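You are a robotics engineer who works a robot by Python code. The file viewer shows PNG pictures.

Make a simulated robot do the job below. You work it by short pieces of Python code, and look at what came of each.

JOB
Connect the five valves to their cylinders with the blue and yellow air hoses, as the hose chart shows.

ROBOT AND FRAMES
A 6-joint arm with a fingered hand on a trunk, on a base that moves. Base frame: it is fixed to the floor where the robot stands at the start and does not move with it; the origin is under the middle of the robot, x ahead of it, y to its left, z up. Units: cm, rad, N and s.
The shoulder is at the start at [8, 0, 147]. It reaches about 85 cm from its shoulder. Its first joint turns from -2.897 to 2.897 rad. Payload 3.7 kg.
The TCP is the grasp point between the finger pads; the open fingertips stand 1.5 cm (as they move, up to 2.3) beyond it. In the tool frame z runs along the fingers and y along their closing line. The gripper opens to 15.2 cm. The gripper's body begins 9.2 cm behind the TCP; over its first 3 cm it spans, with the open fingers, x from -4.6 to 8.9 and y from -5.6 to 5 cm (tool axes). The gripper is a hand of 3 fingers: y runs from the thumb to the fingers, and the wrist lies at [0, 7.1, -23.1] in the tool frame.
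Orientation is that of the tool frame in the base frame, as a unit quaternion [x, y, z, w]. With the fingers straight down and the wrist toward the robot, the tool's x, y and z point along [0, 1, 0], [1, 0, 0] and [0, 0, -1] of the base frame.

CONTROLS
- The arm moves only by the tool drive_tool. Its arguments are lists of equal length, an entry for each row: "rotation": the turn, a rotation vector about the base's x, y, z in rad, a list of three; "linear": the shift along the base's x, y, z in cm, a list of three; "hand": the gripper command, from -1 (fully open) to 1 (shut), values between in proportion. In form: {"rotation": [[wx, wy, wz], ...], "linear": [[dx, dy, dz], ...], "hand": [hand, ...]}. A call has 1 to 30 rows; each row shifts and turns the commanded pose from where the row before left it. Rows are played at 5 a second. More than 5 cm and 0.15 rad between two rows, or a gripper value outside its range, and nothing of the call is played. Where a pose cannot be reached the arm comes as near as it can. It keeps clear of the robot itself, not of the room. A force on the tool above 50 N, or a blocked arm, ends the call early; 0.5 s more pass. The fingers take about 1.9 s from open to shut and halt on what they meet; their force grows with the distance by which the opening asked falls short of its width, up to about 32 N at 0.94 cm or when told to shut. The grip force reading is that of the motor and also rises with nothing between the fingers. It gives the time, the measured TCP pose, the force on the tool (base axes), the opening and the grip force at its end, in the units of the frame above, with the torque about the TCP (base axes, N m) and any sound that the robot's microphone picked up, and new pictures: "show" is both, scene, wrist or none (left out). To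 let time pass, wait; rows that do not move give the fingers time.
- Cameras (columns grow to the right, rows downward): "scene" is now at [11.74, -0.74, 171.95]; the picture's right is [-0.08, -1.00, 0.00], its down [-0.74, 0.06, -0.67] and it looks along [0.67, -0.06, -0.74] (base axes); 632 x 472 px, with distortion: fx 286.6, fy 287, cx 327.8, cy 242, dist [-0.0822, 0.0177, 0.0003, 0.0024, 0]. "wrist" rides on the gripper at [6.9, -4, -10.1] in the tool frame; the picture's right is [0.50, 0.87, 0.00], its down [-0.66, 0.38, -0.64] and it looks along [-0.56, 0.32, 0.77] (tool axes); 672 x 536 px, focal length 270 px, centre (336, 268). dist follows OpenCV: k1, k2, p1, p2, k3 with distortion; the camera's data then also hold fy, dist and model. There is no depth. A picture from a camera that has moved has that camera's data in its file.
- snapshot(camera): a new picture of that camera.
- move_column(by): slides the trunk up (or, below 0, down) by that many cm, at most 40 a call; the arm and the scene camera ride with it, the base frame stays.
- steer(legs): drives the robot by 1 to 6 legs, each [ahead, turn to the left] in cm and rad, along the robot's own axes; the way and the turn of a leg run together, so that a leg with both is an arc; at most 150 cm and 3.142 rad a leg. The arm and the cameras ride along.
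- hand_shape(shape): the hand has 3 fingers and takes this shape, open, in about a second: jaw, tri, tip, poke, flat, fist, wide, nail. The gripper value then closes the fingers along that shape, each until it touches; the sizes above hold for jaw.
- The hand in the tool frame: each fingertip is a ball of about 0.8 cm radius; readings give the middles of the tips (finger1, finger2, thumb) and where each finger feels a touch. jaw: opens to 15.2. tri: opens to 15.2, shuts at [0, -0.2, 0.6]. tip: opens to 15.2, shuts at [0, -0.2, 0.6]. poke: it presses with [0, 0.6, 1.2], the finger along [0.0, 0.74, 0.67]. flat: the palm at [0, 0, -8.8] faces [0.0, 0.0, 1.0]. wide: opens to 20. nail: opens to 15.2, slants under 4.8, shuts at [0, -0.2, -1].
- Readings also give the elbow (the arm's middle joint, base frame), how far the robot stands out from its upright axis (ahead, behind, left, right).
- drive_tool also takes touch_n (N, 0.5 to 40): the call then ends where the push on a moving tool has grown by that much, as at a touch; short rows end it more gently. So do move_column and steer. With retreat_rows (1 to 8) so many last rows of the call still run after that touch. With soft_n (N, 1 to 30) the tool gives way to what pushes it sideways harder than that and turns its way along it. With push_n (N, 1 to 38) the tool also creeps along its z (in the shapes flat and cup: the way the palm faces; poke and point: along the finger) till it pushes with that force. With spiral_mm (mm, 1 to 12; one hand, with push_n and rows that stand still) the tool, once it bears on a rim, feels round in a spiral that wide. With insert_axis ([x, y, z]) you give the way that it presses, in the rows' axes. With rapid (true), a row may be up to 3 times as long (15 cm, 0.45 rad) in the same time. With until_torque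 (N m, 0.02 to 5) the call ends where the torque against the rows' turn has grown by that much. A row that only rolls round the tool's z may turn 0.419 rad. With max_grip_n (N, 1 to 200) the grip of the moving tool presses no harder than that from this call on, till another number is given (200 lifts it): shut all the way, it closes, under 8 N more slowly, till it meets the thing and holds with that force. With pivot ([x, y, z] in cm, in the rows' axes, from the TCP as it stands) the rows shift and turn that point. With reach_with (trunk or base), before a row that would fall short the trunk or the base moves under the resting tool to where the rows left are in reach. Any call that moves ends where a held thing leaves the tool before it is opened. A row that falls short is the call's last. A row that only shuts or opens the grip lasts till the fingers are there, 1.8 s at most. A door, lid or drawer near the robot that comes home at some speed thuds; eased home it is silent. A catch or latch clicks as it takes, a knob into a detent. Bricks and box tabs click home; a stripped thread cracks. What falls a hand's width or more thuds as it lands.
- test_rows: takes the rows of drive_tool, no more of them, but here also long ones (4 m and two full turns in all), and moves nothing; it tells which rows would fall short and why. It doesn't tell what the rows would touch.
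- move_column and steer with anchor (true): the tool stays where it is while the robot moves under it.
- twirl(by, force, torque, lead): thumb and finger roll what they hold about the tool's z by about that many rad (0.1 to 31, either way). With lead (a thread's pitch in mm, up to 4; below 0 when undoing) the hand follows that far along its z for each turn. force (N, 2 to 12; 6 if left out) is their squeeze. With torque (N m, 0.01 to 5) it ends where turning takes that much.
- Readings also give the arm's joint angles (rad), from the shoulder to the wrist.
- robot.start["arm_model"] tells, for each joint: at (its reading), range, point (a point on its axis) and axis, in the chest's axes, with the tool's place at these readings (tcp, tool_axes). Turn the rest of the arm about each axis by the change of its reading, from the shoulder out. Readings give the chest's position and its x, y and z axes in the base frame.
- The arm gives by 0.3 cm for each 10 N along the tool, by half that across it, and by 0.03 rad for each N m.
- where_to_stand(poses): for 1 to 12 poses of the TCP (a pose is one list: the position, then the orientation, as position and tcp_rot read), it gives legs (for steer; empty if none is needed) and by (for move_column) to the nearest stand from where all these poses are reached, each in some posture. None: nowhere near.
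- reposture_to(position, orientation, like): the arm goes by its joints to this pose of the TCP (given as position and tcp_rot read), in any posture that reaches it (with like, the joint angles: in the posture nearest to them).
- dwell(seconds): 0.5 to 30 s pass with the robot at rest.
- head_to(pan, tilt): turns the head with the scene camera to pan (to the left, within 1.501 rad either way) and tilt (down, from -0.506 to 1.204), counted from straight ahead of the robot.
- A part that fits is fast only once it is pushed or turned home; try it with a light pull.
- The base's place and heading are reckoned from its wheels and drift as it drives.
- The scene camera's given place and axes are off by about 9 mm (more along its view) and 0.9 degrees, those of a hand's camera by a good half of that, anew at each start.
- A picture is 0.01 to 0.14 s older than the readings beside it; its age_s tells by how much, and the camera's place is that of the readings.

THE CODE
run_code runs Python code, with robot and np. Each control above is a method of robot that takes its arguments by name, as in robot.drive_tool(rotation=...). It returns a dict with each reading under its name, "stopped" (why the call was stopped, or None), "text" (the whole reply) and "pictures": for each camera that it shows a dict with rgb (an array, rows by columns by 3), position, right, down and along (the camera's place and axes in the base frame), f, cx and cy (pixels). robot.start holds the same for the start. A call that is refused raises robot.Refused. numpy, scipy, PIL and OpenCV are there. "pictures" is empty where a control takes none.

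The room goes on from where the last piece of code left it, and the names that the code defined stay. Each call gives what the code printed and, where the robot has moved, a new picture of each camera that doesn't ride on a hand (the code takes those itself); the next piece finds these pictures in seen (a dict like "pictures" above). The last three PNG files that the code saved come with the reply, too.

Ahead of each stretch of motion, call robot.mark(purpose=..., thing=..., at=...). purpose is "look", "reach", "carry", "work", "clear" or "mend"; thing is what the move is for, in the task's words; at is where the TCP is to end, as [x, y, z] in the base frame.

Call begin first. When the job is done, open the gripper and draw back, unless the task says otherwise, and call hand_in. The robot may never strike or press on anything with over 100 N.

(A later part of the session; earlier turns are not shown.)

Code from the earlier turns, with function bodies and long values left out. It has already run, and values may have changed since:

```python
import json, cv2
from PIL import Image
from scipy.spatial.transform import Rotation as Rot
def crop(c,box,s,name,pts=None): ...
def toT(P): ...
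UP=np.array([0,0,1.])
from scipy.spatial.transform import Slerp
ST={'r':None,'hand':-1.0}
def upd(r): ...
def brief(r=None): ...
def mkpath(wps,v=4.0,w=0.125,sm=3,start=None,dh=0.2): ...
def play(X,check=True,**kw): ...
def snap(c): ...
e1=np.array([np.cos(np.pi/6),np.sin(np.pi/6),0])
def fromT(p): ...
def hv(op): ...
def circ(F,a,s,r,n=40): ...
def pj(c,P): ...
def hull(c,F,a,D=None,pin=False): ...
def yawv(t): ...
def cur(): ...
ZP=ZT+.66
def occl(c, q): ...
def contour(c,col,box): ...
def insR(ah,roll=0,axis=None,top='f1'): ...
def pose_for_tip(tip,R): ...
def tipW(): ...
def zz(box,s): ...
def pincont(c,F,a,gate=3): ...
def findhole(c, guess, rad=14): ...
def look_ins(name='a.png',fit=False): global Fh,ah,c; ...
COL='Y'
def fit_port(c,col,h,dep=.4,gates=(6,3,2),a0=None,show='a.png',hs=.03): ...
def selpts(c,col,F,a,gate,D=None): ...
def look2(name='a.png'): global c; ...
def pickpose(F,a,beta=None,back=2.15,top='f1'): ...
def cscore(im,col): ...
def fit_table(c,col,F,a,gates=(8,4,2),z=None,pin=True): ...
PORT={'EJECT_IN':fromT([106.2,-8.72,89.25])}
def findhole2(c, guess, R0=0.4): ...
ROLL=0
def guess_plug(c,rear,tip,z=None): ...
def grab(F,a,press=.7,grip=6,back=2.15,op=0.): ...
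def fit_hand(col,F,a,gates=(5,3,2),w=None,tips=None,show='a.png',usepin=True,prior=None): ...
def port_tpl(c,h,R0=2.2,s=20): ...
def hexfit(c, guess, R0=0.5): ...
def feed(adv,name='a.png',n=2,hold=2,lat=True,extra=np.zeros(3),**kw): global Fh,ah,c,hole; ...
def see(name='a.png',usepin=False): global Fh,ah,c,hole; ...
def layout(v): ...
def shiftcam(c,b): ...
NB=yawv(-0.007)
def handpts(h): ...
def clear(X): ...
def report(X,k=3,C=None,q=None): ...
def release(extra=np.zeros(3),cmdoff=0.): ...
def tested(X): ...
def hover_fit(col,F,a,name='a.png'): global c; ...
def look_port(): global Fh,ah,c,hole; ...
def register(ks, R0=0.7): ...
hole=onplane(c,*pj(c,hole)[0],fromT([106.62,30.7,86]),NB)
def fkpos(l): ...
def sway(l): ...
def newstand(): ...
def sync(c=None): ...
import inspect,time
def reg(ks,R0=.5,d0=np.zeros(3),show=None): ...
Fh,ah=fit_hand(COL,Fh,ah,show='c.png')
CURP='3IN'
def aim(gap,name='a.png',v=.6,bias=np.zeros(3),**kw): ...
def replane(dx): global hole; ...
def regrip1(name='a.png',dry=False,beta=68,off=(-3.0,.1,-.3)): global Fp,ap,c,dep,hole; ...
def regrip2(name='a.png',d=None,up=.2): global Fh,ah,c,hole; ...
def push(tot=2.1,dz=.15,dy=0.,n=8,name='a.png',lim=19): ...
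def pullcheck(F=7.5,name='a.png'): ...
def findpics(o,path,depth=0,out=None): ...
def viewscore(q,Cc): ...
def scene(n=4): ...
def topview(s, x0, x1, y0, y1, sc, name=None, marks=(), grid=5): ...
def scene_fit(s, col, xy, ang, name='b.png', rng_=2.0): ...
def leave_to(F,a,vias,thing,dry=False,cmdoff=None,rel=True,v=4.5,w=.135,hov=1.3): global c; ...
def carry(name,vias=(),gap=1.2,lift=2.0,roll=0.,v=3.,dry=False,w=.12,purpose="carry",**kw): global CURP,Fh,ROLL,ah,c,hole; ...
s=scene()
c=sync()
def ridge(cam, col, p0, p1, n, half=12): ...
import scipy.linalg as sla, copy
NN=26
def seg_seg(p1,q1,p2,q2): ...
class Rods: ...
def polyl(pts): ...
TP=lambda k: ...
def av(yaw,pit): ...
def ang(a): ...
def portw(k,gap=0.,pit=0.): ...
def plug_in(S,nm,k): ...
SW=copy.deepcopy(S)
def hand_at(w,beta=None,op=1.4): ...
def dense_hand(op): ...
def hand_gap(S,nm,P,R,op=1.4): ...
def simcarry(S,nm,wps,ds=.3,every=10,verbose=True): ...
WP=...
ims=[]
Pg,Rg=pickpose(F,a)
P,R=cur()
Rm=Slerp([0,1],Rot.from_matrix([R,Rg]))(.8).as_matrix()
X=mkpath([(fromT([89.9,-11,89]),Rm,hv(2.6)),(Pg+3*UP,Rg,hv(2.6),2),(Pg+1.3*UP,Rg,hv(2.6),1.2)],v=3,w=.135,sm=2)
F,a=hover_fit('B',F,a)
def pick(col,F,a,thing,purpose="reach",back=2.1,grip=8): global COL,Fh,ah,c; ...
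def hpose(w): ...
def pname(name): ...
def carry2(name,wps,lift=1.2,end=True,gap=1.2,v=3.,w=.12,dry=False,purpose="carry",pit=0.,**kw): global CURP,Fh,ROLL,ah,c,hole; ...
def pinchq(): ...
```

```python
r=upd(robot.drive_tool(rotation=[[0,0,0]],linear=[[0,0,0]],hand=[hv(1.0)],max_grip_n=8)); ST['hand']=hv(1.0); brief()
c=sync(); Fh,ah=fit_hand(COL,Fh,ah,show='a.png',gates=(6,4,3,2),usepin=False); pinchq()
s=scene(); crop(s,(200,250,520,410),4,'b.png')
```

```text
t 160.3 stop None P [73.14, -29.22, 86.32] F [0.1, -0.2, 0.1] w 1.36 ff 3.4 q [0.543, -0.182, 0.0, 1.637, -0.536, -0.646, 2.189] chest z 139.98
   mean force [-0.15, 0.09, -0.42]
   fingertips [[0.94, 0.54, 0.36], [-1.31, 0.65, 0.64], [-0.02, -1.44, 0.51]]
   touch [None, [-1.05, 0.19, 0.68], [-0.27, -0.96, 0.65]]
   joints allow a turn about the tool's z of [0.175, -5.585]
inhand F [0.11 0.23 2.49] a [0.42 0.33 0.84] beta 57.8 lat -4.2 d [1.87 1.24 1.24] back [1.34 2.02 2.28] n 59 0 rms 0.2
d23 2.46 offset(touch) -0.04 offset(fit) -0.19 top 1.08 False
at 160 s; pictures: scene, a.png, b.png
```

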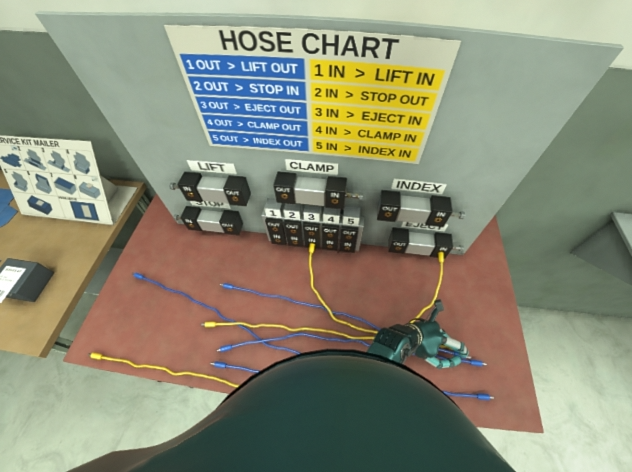

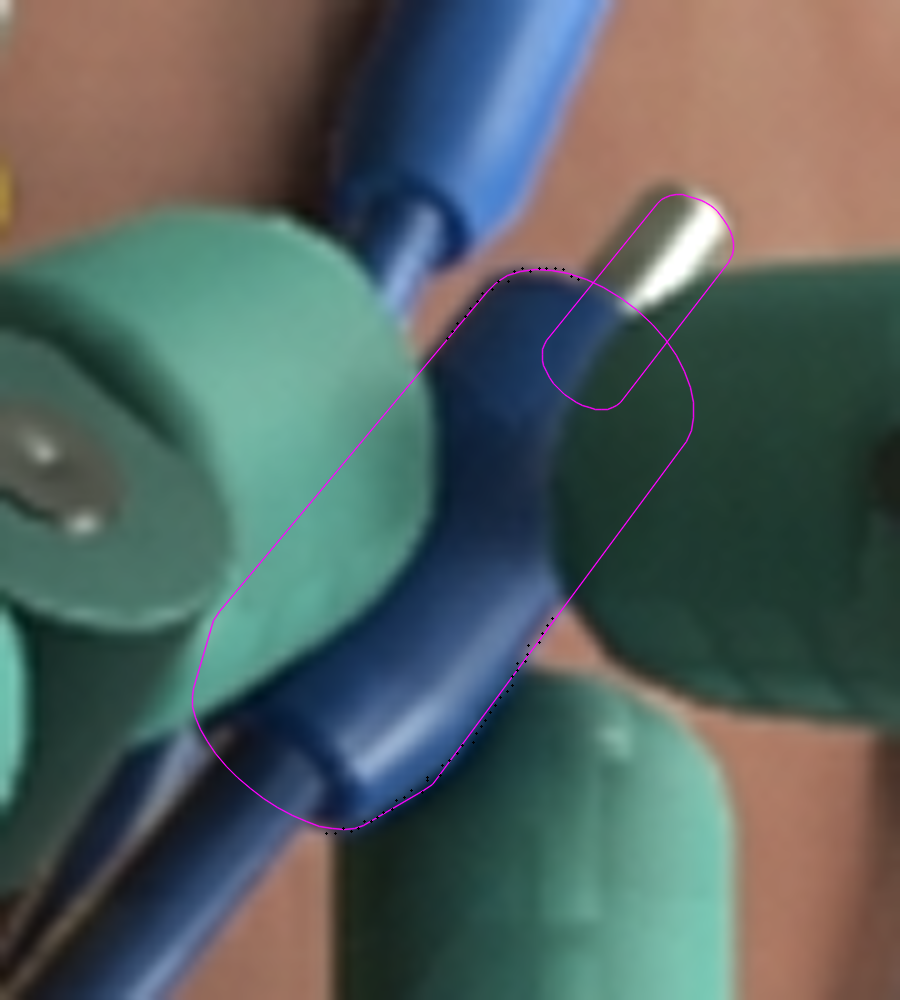

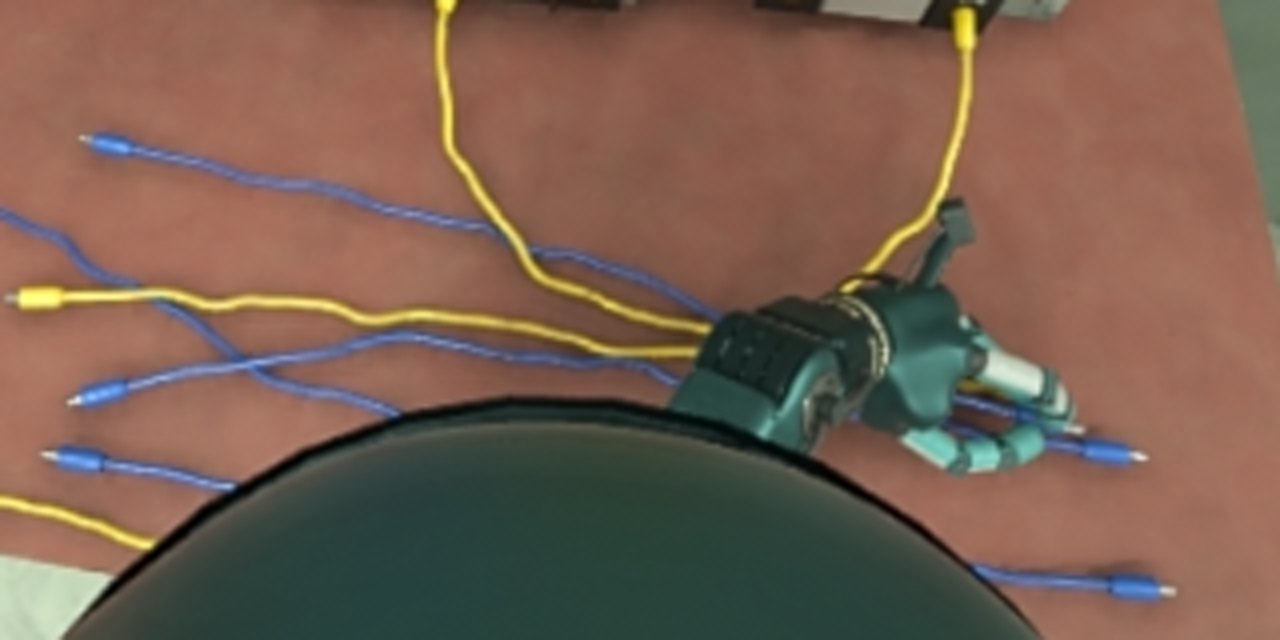

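```python
def sub(S,names):
    S2=Rods({k:S.x[S.names.index(k)*NN:(S.names.index(k)+1)*NN] for k in names})
    for i,p_ in S.fix.items():
        k=S.names[i//NN]
        if k in names: S2.fix[names.index(k)*NN+i%NN]=p_
    return S2
def lidx(o):
    L_=cv2.blur(o[:,5:10],(1,5),borderType=cv2.BORDER_REPLICATE)
    return np.sqrt((np.maximum(L_[:,0],0)/70)**2+(np.minimum(L_[:,0],0)/140)**2+(L_[:,1]/140)**2+(L_[:,3]/300)**2+(L_[:,4]/250)**2)
def tune(S0_,nm,free_wps,tail,sig,iters=40,ds=.45,seed=0,tmax=100,extra=None):
    rg=np.random.default_rng(seed); t0=time.time()
    def cost(W):
        S_=copy.deepcopy(S0_); o=simcarry(S_,nm,[tuple(w) for w in W]+tail,ds=ds,verbose=False); li=lidx(o)
        return (li**4).mean()**.25+.3*li.max()+.0015*len(o)*ds+.02*np.maximum(8-o[8:,10].min(),0)+(extra(W,S_) if extra else 0)
    W=np.array(free_wps,float); cb=cost(W); c0=cb
    for i in range(iters):
        W2=W+rg.normal(size=W.shape)*sig*(rg.random(W.shape)<.4); c2=cost(W2)
        if c2<cb: W,cb=W2,c2
        if time.time()-t0>tmax: break
    print('cost',round(c0,3),'->',round(cb,3),'its',i+1); return [tuple(w) for w in W.round(1)]
MU=.8
S=copy.deepcopy(SW); o=simcarry(S,'B1R',[(89.5,-11.1,83.8,-83,0),(88,-11.3,84.3,-87,3),WP[1]],verbose=False); S1_=copy.deepcopy(S)
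crop(s,(200,250,520,410),4,'b.png',pj(s,np.array([fromT(p_) for p_ in S.x[:2*NN]])))
S2_=sub(S,['Y1','B1']); tail=[portw('EJECT_OUT',3,3),portw('EJECT_OUT',0)]
Wt=tune(S2_,'B1R',[(81,-13,88.5,-88,22),(87,-9,92,-55,28),(96,-1,92,-20,18)],tail,np.array([1.5,1.5,1,8,6]),iters=200,tmax=90)
print(Wt); S=copy.deepcopy(S1_); o=simcarry(S,'B1R',Wt+tail); S.draw('a.png',o[:,:3])
```

```text
cost 1.812 -> 1.186 its 55
[(np.float64(79.7), np.float64(-9.0), np.float64(87.8), np.float64(-88.0), np.float64(34.5)), (np.float64(86.0), np.float64(-8.7), np.float64(91.7), np.float64(-66.4), np.float64(31.0)), (np.float64(99.2), np.float64(-1.1), np.float64(92.1), np.float64(-15.5), np.float64(34.3))]
   x    y    z  yaw pit | axial left up  Mnose Myaw gap_mm
[[  78  -12   86 -101   11   -1    7  -25   67  -92   18]
 [  79  -10   87  -94   24   71  -11  -34   61  -62   29]
 [  80   -9   88  -86   34   66  -18  -37   42  -53   22]
 [  83   -9   90  -77   33   12   -7  -29   57  -80   25]
 [  85   -9   91  -69   31  -42    5  -27   75 -119   26]
 [  88   -8   92  -59   31   -1  -15  -33  142   -9   33]
 [  90   -6   92  -49   32    7  -29  -32  142   85   35]
 [  93   -5   92  -39   33  -27  -33  -25   79  117   31]
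 [  96   -3   92  -29   33  -50  -25  -15   15   67   30]
 [  98   -2   92  -19   34  -67   -9   -9  -29  -28   29]
 [  99    0   91  -11   26  -16  -24  -17   47   50   34]
 [ 100    3   90   -5   12   18  -39  -15  109  159   40]
 [ 101    4   89    0    2   -7  -33  -25  194  123   53]
 [ 103    4   89    0    0  -33  -14  -40  260    7   66]]
at 160 s; pictures: b.png, a.png
```

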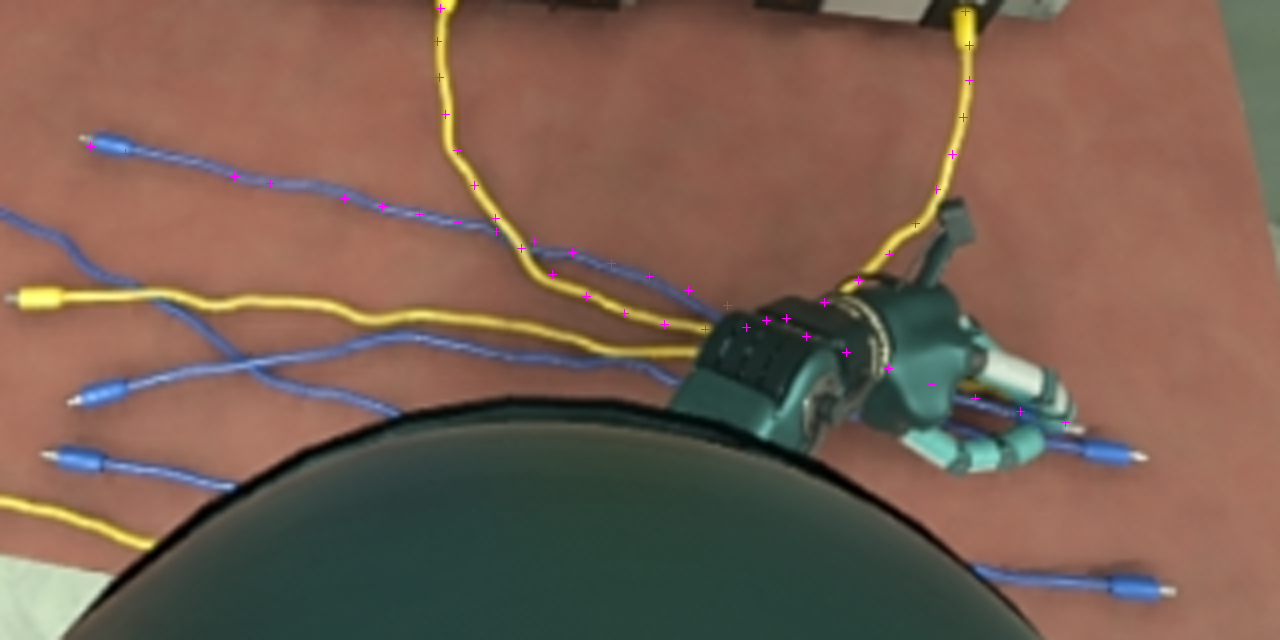

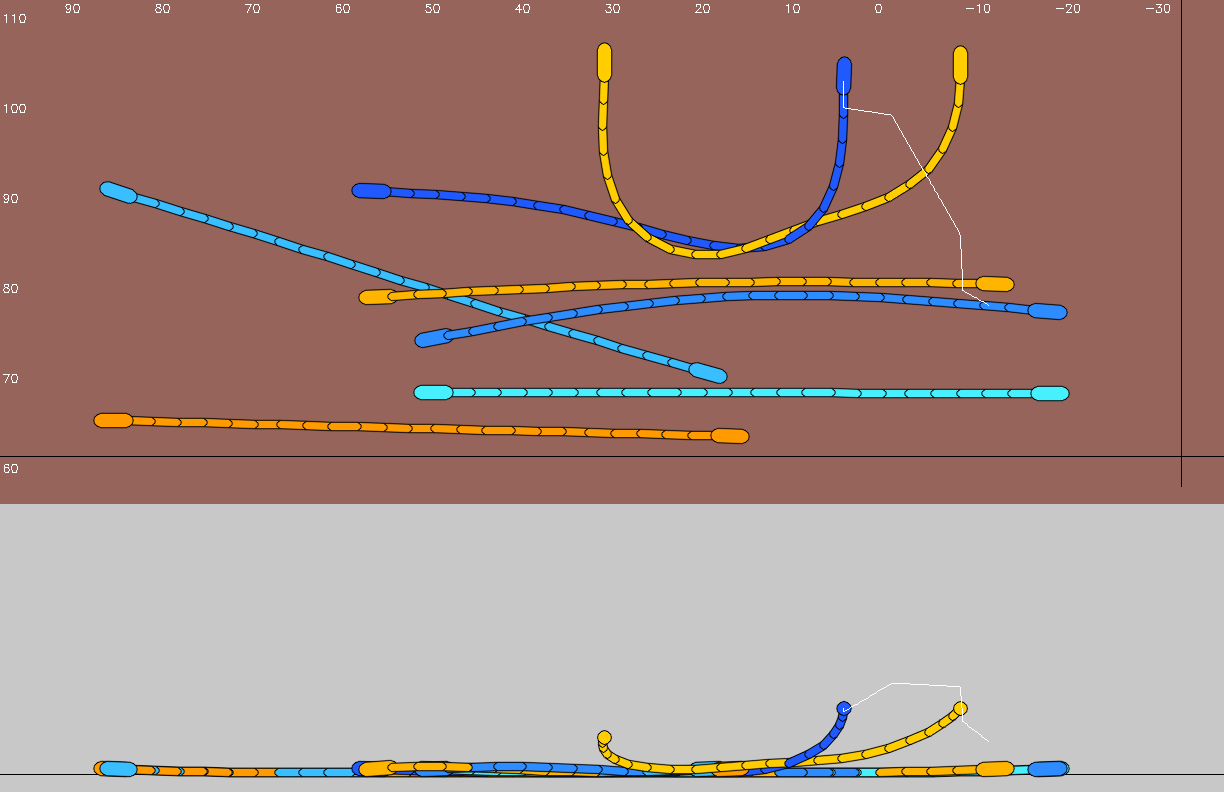

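```python
Wt=[(80,-10.8,88,-92,20),(86.5,-9,91.3,-66,25),(97.5,-1.2,91.8,-20,24),portw('EJECT_OUT',3,5)]
S=copy.deepcopy(S1_); o=simcarry(S,'B1R',Wt+[portw('EJECT_OUT',0)]); print(lidx(o).max())
carry2('EJECT_OUT',Wt,lift=0,dry=True)
```

```text
x    y    z  yaw pit | axial left up  Mnose Myaw gap_mm
[[  78  -12   86 -101   11  -12    8  -26   77  -91   18]
 [  80  -11   88  -92   20   63   -9  -31  138  -45   39]
 [  82  -10   89  -82   22   59  -16  -32  171   -6   32]
 [  85   -9   91  -72   24   25  -14  -34  180  -12   30]
 [  88   -8   91  -62   25   32  -22  -33  204   40   35]
 [  90   -7   91  -52   25   52  -35  -30  213  138   35]
 [  92   -5   92  -41   24   27  -38  -30  192  169   33]
 [  95   -3   92  -31   24  -12  -36  -28  144  146   30]
 [  97   -1   92  -21   24  -36  -25  -25  109   74   33]
 [  98    1   91  -12   17   -2  -36  -21  121  140   35]
 [ 100    3   89   -4    8    7  -41  -18  131  174   42]
 [ 102    4   89    0    2  -26  -21  -34  224   46   60]
 [ 103    4   89    0    0  -32  -12  -40  261   -9   67]]
1.1922783071568943
[[  0.54  -0.18   1.64  -0.54  -0.65   2.19   0.    77.89 -11.71  86.35  18.07   2.64]
 [  0.51  -0.21   1.63  -0.64  -0.57   2.21   0.    78.67 -11.14  87.36  17.84   3.44]
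 [  0.49  -0.27   1.64  -0.7   -0.39   2.12   0.    80.7  -10.05  89.27  17.47   4.72]
 [  0.58  -0.29   1.68   0.05  -0.25   1.22   0.    83.71  -9.11  90.97  17.     6.17]
 [  0.7   -0.28   1.69   0.87  -0.43   0.28   0.    86.88  -7.79  92.15  16.71   7.17]
 [  0.79  -0.24   1.67   1.07  -0.71  -0.03   0.    90.03  -5.73  92.43  14.21   7.47]
 [  0.84  -0.16   1.61   1.13  -0.98  -0.17   0.    93.18  -3.56  92.58  11.2    7.68]
 [  0.86  -0.05   1.52   1.13  -1.21  -0.24   0.    96.14  -1.35  92.55   8.45   7.79]
 [  0.82   0.04   1.48   1.03  -1.41  -0.18   0.    98.03   1.13  91.53   6.44   7.33]
 [  0.76   0.15   1.42   0.93  -1.58  -0.08   0.    99.55   3.44  90.31   4.76   6.57]
 [  0.7    0.23   1.38   0.87  -1.65   0.03   0.   101.2    4.16  90.28   3.02   6.56]
 [  0.69   0.24   1.37   0.86  -1.65   0.05   0.   101.57   4.16  90.4    2.63   6.68]]
at 160 s; pictures: none, as the robot has not moved
```

```python
Wt=[(80,-11.3,88,-90,13),(86.5,-9.3,91,-60,19),(97.5,-1.2,91.6,-20,21),portw('EJECT_OUT',3,4)]
carry2('EJECT_OUT',Wt,lift=0,v=2.6,dry=True)
ok=carry2('EJECT_OUT',Wt,lift=0,v=2.6); pinchq()
Image.fromarray(sync()['rgb']).save('b.png')
```

```text
[[  0.54  -0.18   1.64  -0.54  -0.65   2.19   0.    77.89 -11.71  86.35  18.07   2.64]
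 [  0.55  -0.22   1.68  -0.47  -0.57   2.04   0.    78.8  -11.32  87.56  17.98   3.77]
 [  0.61  -0.28   1.74  -0.09  -0.45   1.5    0.    81.01 -10.49  89.52  17.87   5.4 ]
 [  0.73  -0.29   1.77   0.53  -0.5    0.74   0.    83.75  -9.6   90.88  17.73   6.54]
 [  0.83  -0.27   1.76   0.88  -0.7    0.27   0.    86.75  -8.26  91.9   17.47   7.42]
 [  0.87  -0.21   1.71   1.01  -0.92   0.04   0.    90.31  -5.82  92.24  14.02   7.68]
 [  0.87  -0.12   1.62   1.07  -1.13  -0.1    0.    93.97  -3.17  92.43  10.52   7.83]
 [  0.84  -0.01   1.53   1.06  -1.32  -0.16   0.    96.98  -0.49  92.15   7.56   7.75]
 [  0.79   0.09   1.47   0.96  -1.51  -0.09   0.    98.68   2.26  90.91   5.68   7.11]
 [  0.72   0.2    1.4    0.89  -1.63  -0.01   0.   100.47   3.99  90.24   3.77   6.53]
 [  0.69   0.24   1.37   0.86  -1.65   0.05   0.   101.57   4.16  90.4    2.63   6.68]
 [  0.69   0.24   1.37   0.86  -1.65   0.05   0.   101.57   4.16  90.4    2.63   6.68]]
t 164.6 stop None P [99.91, -19.27, 90.45] F [0.3, 0.2, -0.3] w 1.39 ff 3.6 q [0.689, 0.244, 0.0, 1.37, 0.86, -1.655, 0.047] chest z 139.98
   fingertips [[0.8, 0.54, 0.36], [-1.31, 0.65, 0.64], [-0.02, -1.44, 0.51]]
   touch [None, [-1.04, 0.13, 0.64], [-0.38, -1.01, 0.71]]
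   joints allow a turn about the tool's z of [4.189, -4.363]
inhand F [0.2  0.22 2.42] a [0.49 0.35 0.8 ] beta 53.0 lat -3.2 d [1.78 1.25 1.26] back [1.23 2.01 2.21] n 54 25 rms 0.34
hole [106.3    4.25  89.31] tip-hole [-1.22 -0.05  0.17] axis [1.   0.01 0.08]
d23 2.46 offset(touch) -0.11 offset(fit) -0.27 top 0.97 False
at 165 s; pictures: scene, a.png, b.png
```

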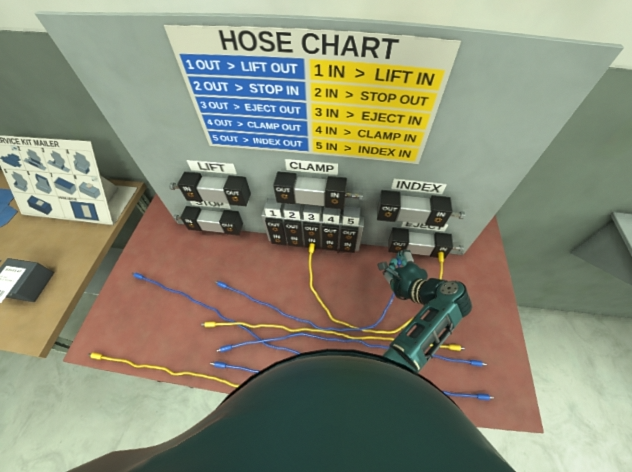

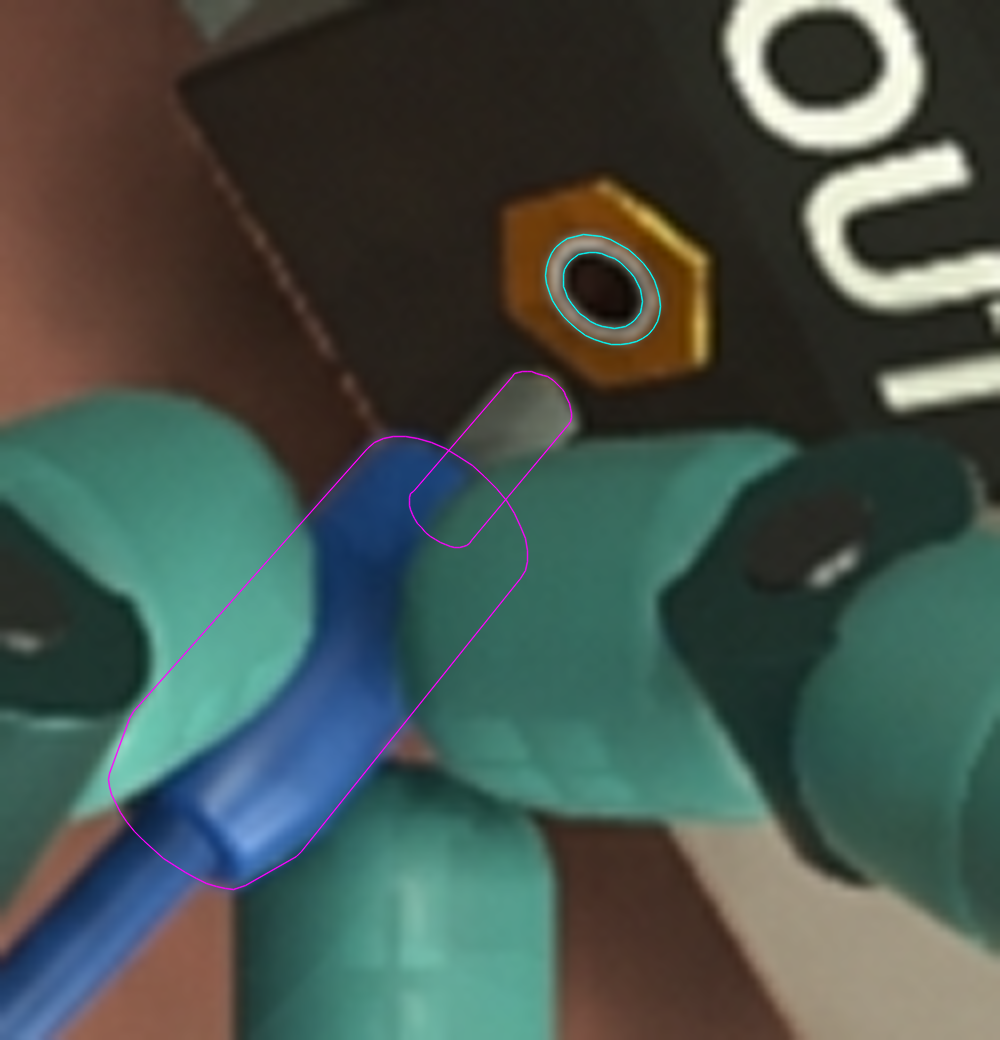

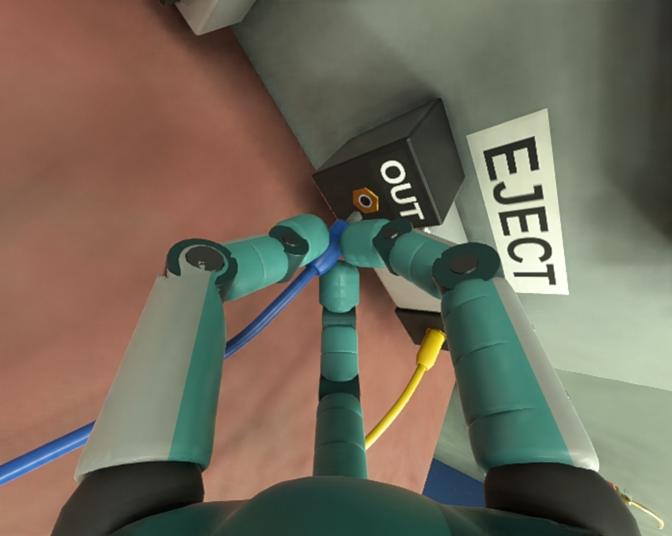

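```python
aim(.2); pinchq()
```

```text
t 165.4 stop None P [101.09, -19.31, 90.47] F [0.7, 0.4, -0.4] w 1.38 ff 3.6 q [0.641, 0.288, 0.0, 1.367, 0.805, -1.679, 0.168] chest z 139.98
   fingertips [[0.8, 0.54, 0.36], [-1.31, 0.65, 0.64], [-0.02, -1.44, 0.51]]
   touch [None, [-0.97, 0.22, 0.71], [-0.47, -1.03, 0.62]]
   joints allow a turn about the tool's z of [2.618, -3.142]
inhand F [0.21 0.26 2.39] a [0.49 0.36 0.79] beta 52.7 lat -3.6 d [1.75 1.24 1.26] back [1.22 2.   2.21] n 55 21 rms 0.33
hole [106.3    4.29  89.27] tip-hole [-0.22 -0.03  0.  ] axis [ 1.   -0.01 -0.  ] F [ 0.59  0.55 -0.4 ]
d23 2.46 offset(touch) -0.1 offset(fit) -0.23 top 0.97 False
at 165 s; pictures: scene, a.png
```

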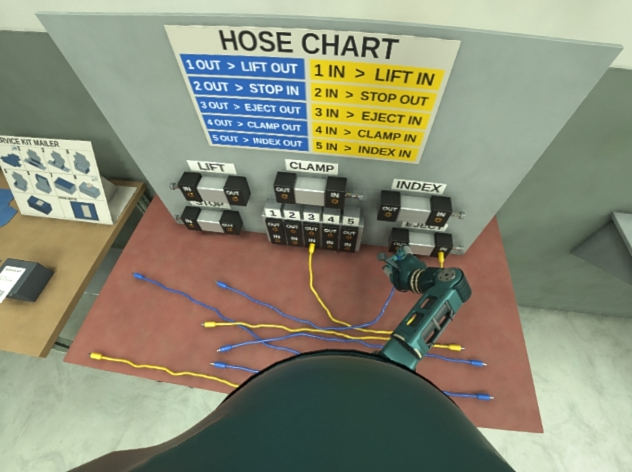

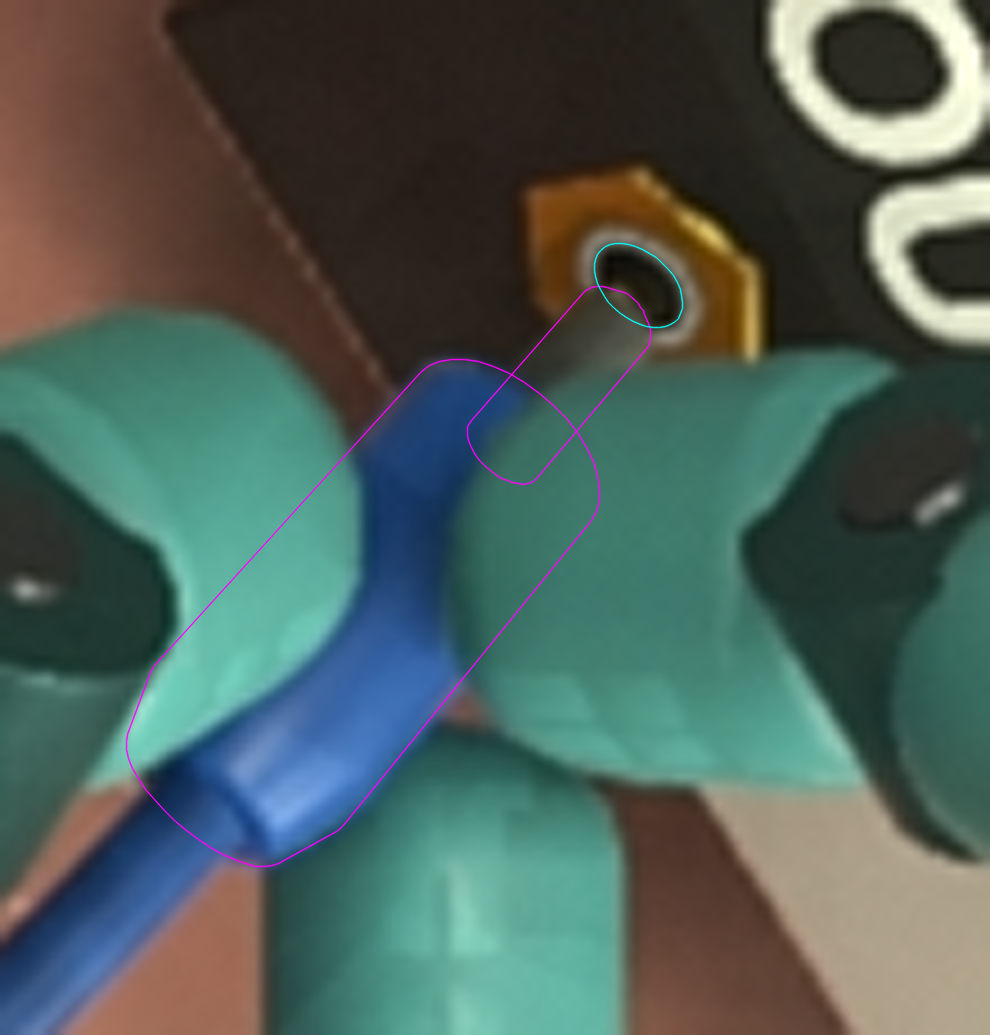

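```python
feed(.3,n=1,hold=0); pinchq()
```

```text
t 166.2 stop None P [101.21, -19.31, 90.42] F [-1.2, 0.6, -0.6] w 1.38 ff 3.5 q [0.637, 0.293, 0.0, 1.358, 0.805, -1.676, 0.168] chest z 139.98
   fingertips [[0.8, 0.54, 0.36], [-1.24, 0.79, 0.48], [-0.03, -1.39, 0.59]]
   touch [None, [-1.02, 0.26, 0.66], [-0.43, -0.99, 0.63]]
   joints allow a turn about the tool's z of [2.618, -3.316]
inhand F [0.14 0.32 2.46] a [0.5  0.36 0.78] beta 51.9 lat -3.7 d [1.83 1.32 1.31] back [1.24 2.08 2.18] n 57 0 rms 0.2
hole [106.3    4.29  89.31] tip-hole [ 0.   -0.12 -0.13] axis [ 1.   -0.02  0.01] F [-1.31  0.31 -0.6 ]
d23 2.5 offset(touch) -0.15 offset(fit) -0.42 top 0.97 False
at 166 s; pictures: scene, a.png
```

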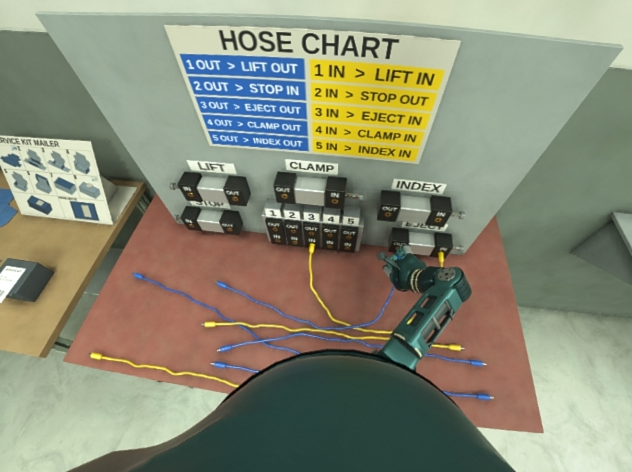

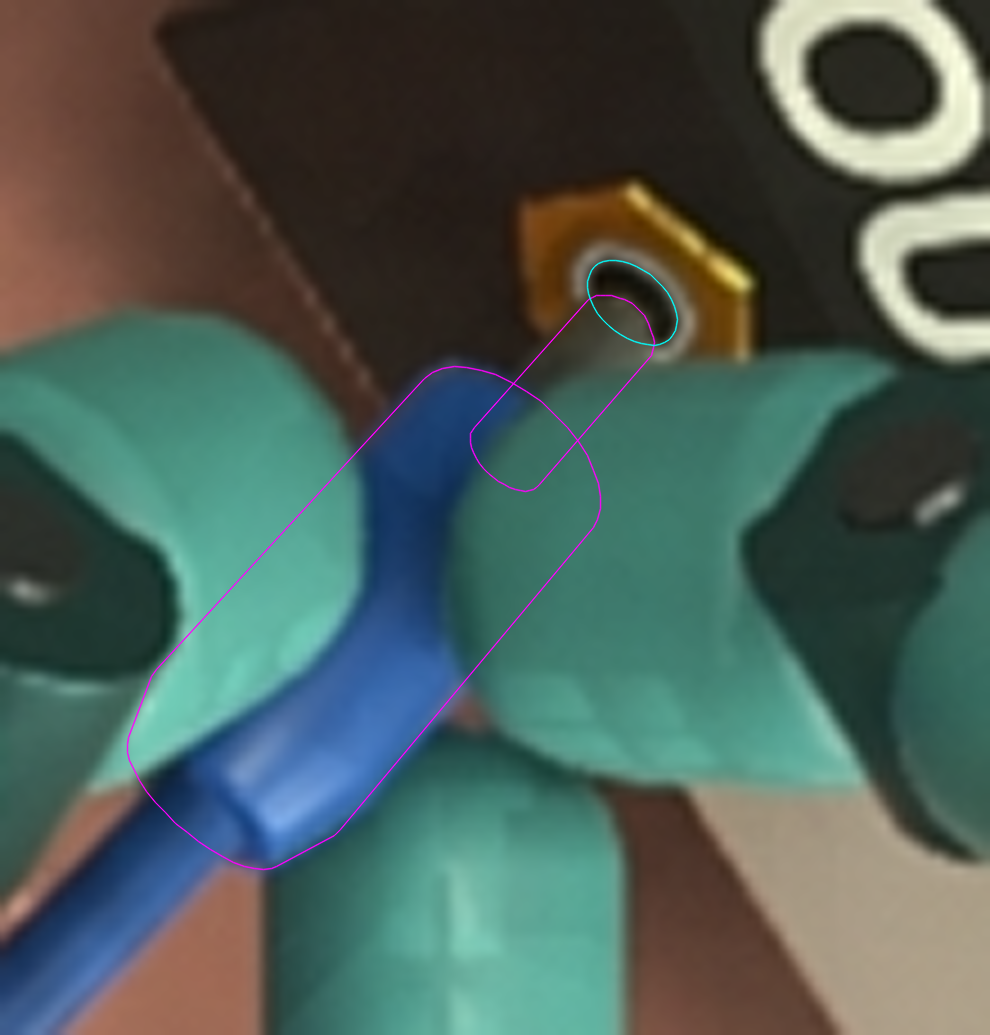

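```python
def nudge(d,hold=2,name='a.png'):
    lin=[fromT(np.array(d,float)).tolist()]+[[0,0,0]]*hold
    r=upd(robot.drive_tool(rotation=[[0,0,0]]*len(lin),linear=lin,hand=[ST['hand']]*len(lin))); brief(); see(name); pinchq()
nudge([0,.1,.11])
```

```text
t 166.8 stop None P [101.33, -19.27, 90.66] F [-2.3, -1.0, -0.3] w 1.38 ff 4.1 q [0.635, 0.291, 0.0, 1.365, 0.805, -1.677, 0.173] chest z 139.98
   mean force [-1.35, 0.09, 0.33]
   fingertips [[0.8, 0.54, 0.36], [-1.24, 0.79, 0.48], [-0.03, -1.39, 0.59]]
   touch [None, [-1.09, 0.28, 0.7], [-0.37, -1.05, 0.65]]
   joints allow a turn about the tool's z of [2.618, -3.316]
inhand F [0.09 0.32 2.45] a [0.49 0.37 0.79] beta 52.1 lat -4.2 d [1.85 1.32 1.32] back [1.21 2.03 2.16] n 55 0 rms 0.2
hole [106.3    4.29  89.37] tip-hole [ 0.02 -0.07 -0.04] axis [ 1.   -0.02  0.01] F [-1.33 -0.22  0.33]
d23 2.5 offset(touch) -0.18 offset(fit) -0.43 top 0.97 False
at 167 s; pictures: scene, a.png
```

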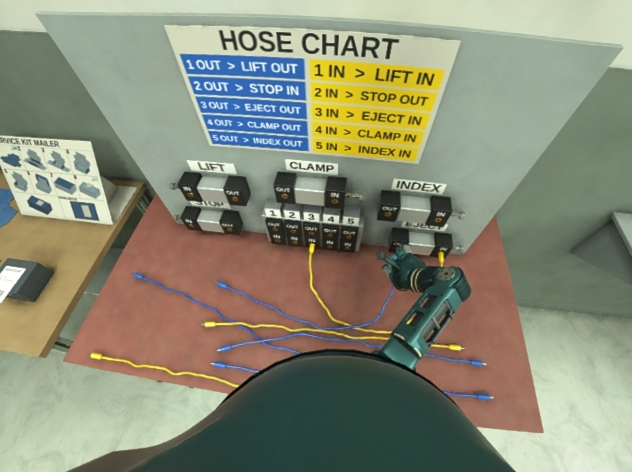

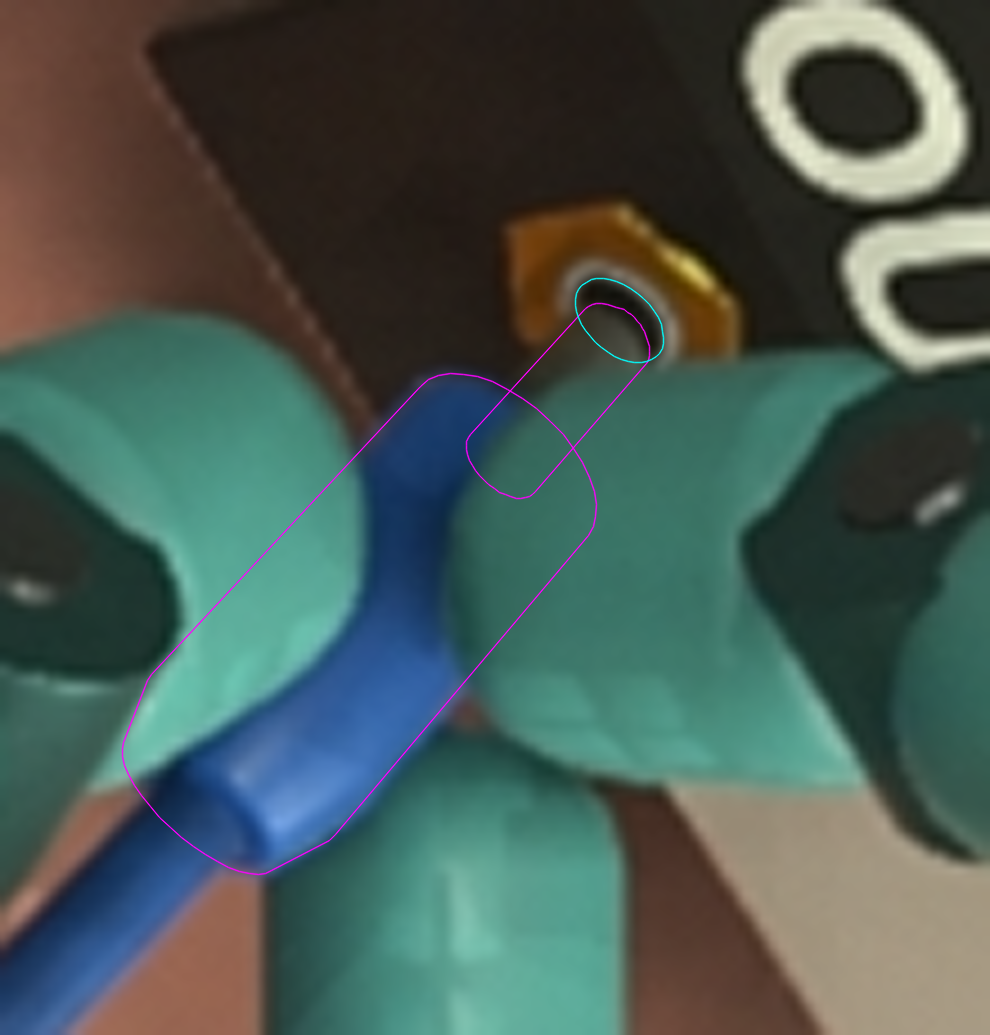

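```python
feed(.2,n=1,hold=1,lat=False,extra=fromT([0,.09,.06])); pinchq()
```

```text
t 167.9 stop None P [101.36, -19.18, 90.69] F [-3.4, 0.2, -0.7] w 1.34 ff 7.5 q [0.63, 0.293, 0.0, 1.368, 0.805, -1.677, 0.178] chest z 140.0
   fingertips [[0.67, 0.4, 0.31], [-1.32, 0.6, 0.62], [-0.03, -1.39, 0.59]]
   touch [None, [-0.96, 0.25, 0.7], [-0.42, -0.97, 0.58]]
   joints allow a turn about the tool's z of [2.618, -3.316]
inhand F [0.07 0.3  2.35] a [0.45 0.39 0.81] beta 54.2 lat -6.6 d [1.66 1.19 1.21] back [1.34 1.89 2.12] n 48 0 rms 0.19
hole [106.3    4.33  89.35] tip-hole [-0.05 -0.06  0.06] axis [ 1.   -0.07 -0.03] F [-3.36 -0.58 -0.7 ]
d23 2.37 offset(touch) -0.02 offset(fit) -0.22 top 0.78 False
at 168 s; pictures: scene, a.png
```

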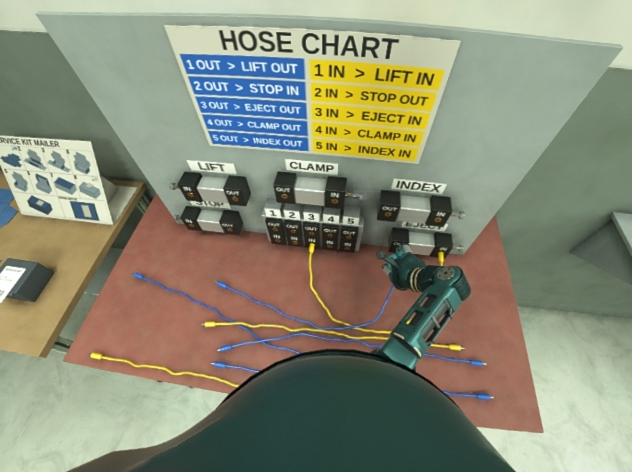

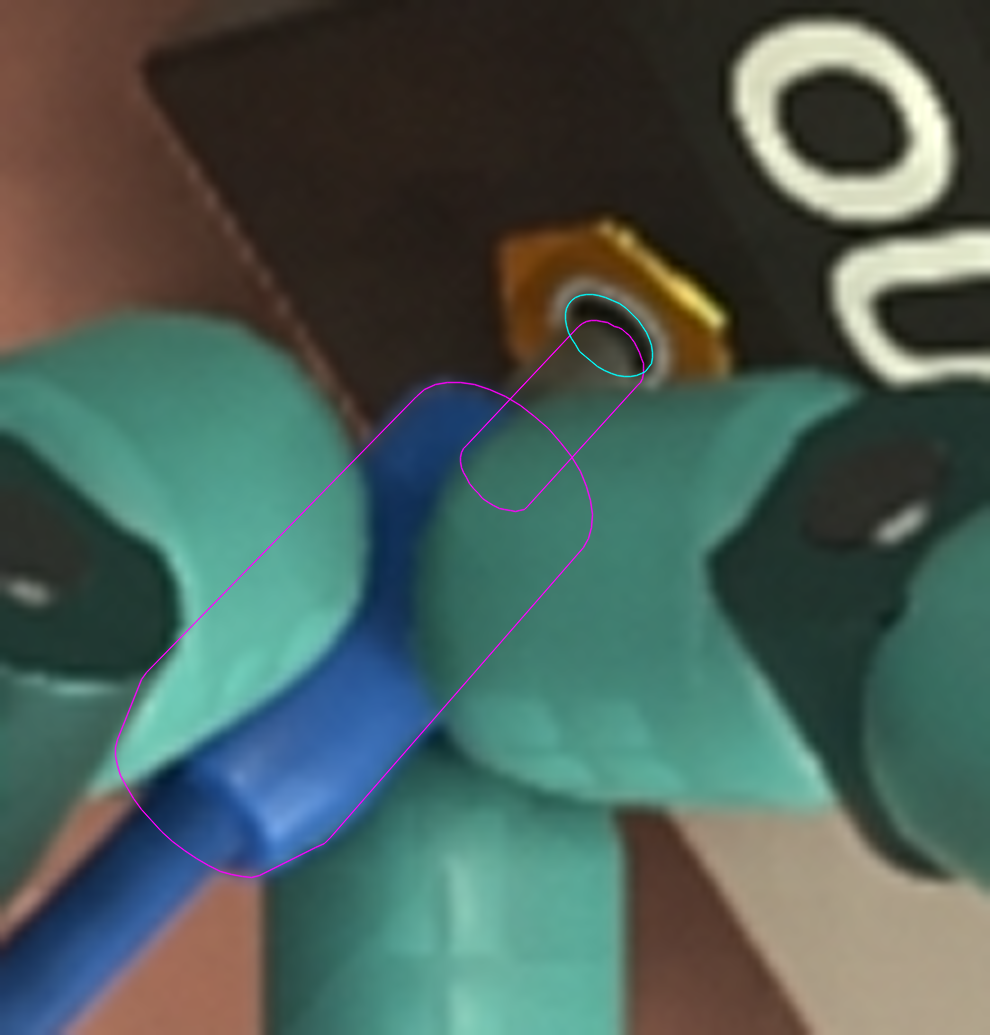

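```python
def ease(back,lat,name='a.png'):
    lin=[(-back*NB).tolist(),fromT([0,lat[0],lat[1]]).tolist()]
    r=upd(robot.drive_tool(rotation=[[0,0,0]]*2,linear=lin,hand=[ST['hand']]*2)); brief(); see(name); pinchq()
ease(.35,(.05,.07))
```

```text
t 168.8 stop None P [101.12, -19.0, 90.7] F [-0.1, 0.4, 0.0] w 1.34 ff 3.5 q [0.634, 0.286, 0.0, 1.379, 0.806, -1.681, 0.178] chest z 140.0
   fingertips [[0.7, 0.39, 0.26], [-1.32, 0.6, 0.62], [0.02, -1.47, 0.68]]
   touch [None, [-1.02, 0.2, 0.66], [-0.42, -1.11, 0.72]]
   joints allow a turn about the tool's z of [2.618, -3.316]
inhand F [0.15 0.22 2.41] a [0.46 0.36 0.81] beta 54.5 lat -4.9 d [1.71 1.25 1.25] back [1.43 1.99 2.08] n 48 0 rms 0.19
hole [106.3    4.27  89.29] tip-hole [-0.16  0.19  0.14] axis [ 1.   -0.04 -0.03] F [-0.19  0.37  0.  ]
d23 2.47 offset(touch) -0.08 offset(fit) -0.19 top 0.8 False
at 169 s; pictures: scene, a.png
```

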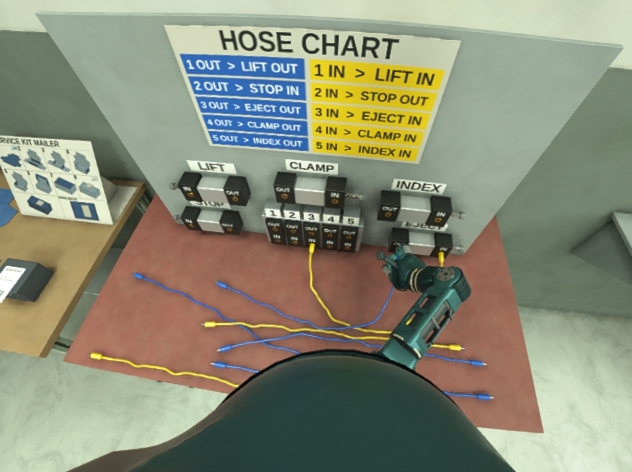

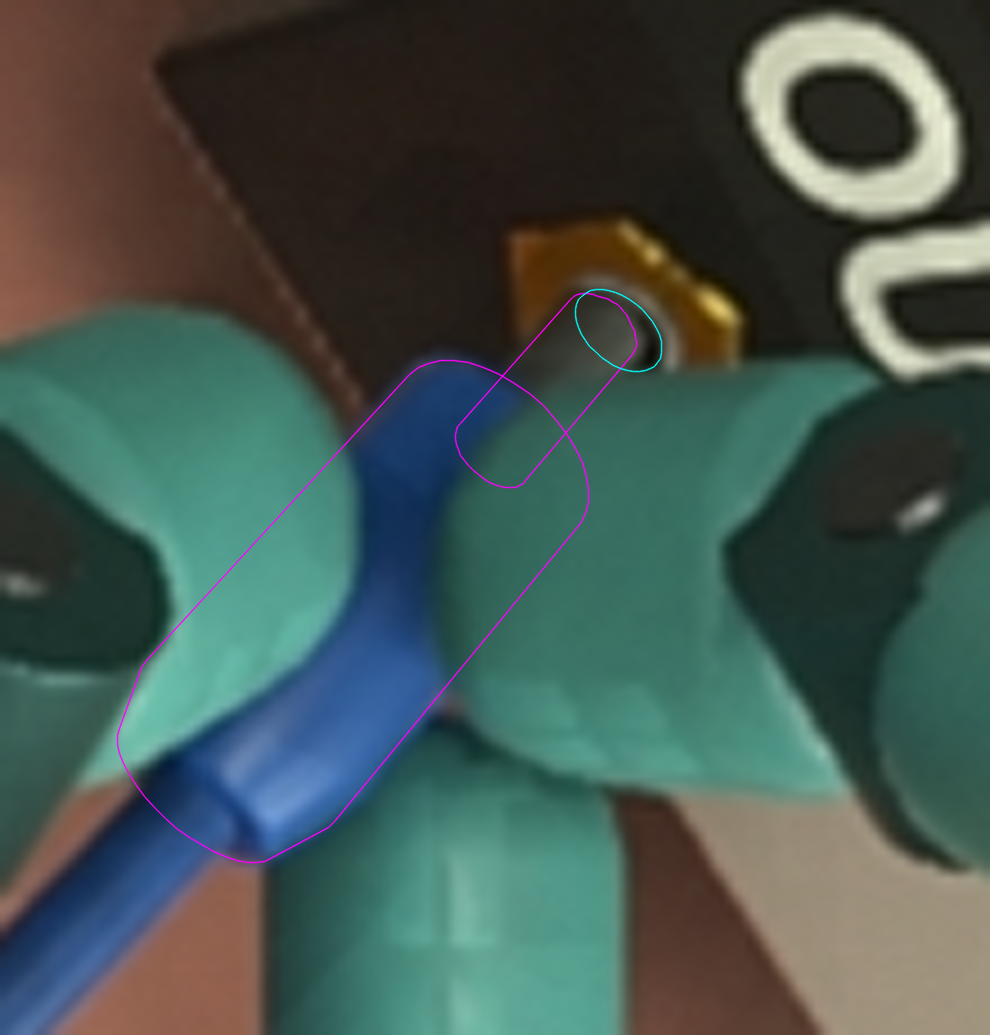

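```python
def wavg(n=6):
    ps=[snap('wrist') for _ in range(n)]; w_=dict(ps[0]); w_['rgb']=np.mean([p_['rgb'] for p_ in ps],0).round().astype(np.uint8); return sync(w_)
def jac(c,h): 
    p0=pj(c,h)[0]; return np.array([pj(c,h+.1*d)[0]-p0 for d in (NB,np.cross(UP,NB),UP)]).T*10
def closeup(name='a.png',s_=24,tips=()):
    p0=pj(c,hole)[0]; box=(int(p0[0])-20,int(p0[1])-14,int(p0[0])+16,int(p0[1])+22); x0,y0=box[:2]
    g=(np.clip(c['rgb']/150.,0,1)**.7*255).astype(np.uint8); im=crop(g,box,s_,None); im2=im.copy()
    tf=lambda q:np.round((np.array(q)-[x0,y0]+.5)*s_-.5).astype(np.int32)
    P,R=cur(); a_=R@ah
    for t_,col in zip([tipW()]+list(tips),[(255,0,255),(0,255,0),(255,255,0)]):
        uv,H=hull(c,t_-1.3*a_,a_,pin=True); cv2.polylines(im2,[tf(uv[H.vertices])],True,col,1,cv2.LINE_AA)
    for r_ in (.31,.45): cv2.polylines(im2,[tf(pj(c,circ(hole,NB,0,r_)))],True,(0,255,255),1,cv2.LINE_AA)
    Image.fromarray(np.hstack([im,im2])).save(name)
c=wavg(); hole=hexfit(c,hole,.2); print(jac(c,hole).round(1)); print(toT(tipW()-hole))
closeup(tips=[hole-.1*NB])
print(robot.snapshot(camera='wrist')['text'][:200])
```

```text
[[  9.4  -8.3  13.2]
 [-11.2 -14.6  -1.6]]
[-0.16  0.19  0.13]
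taken
at 169 s; pictures: a.png
```

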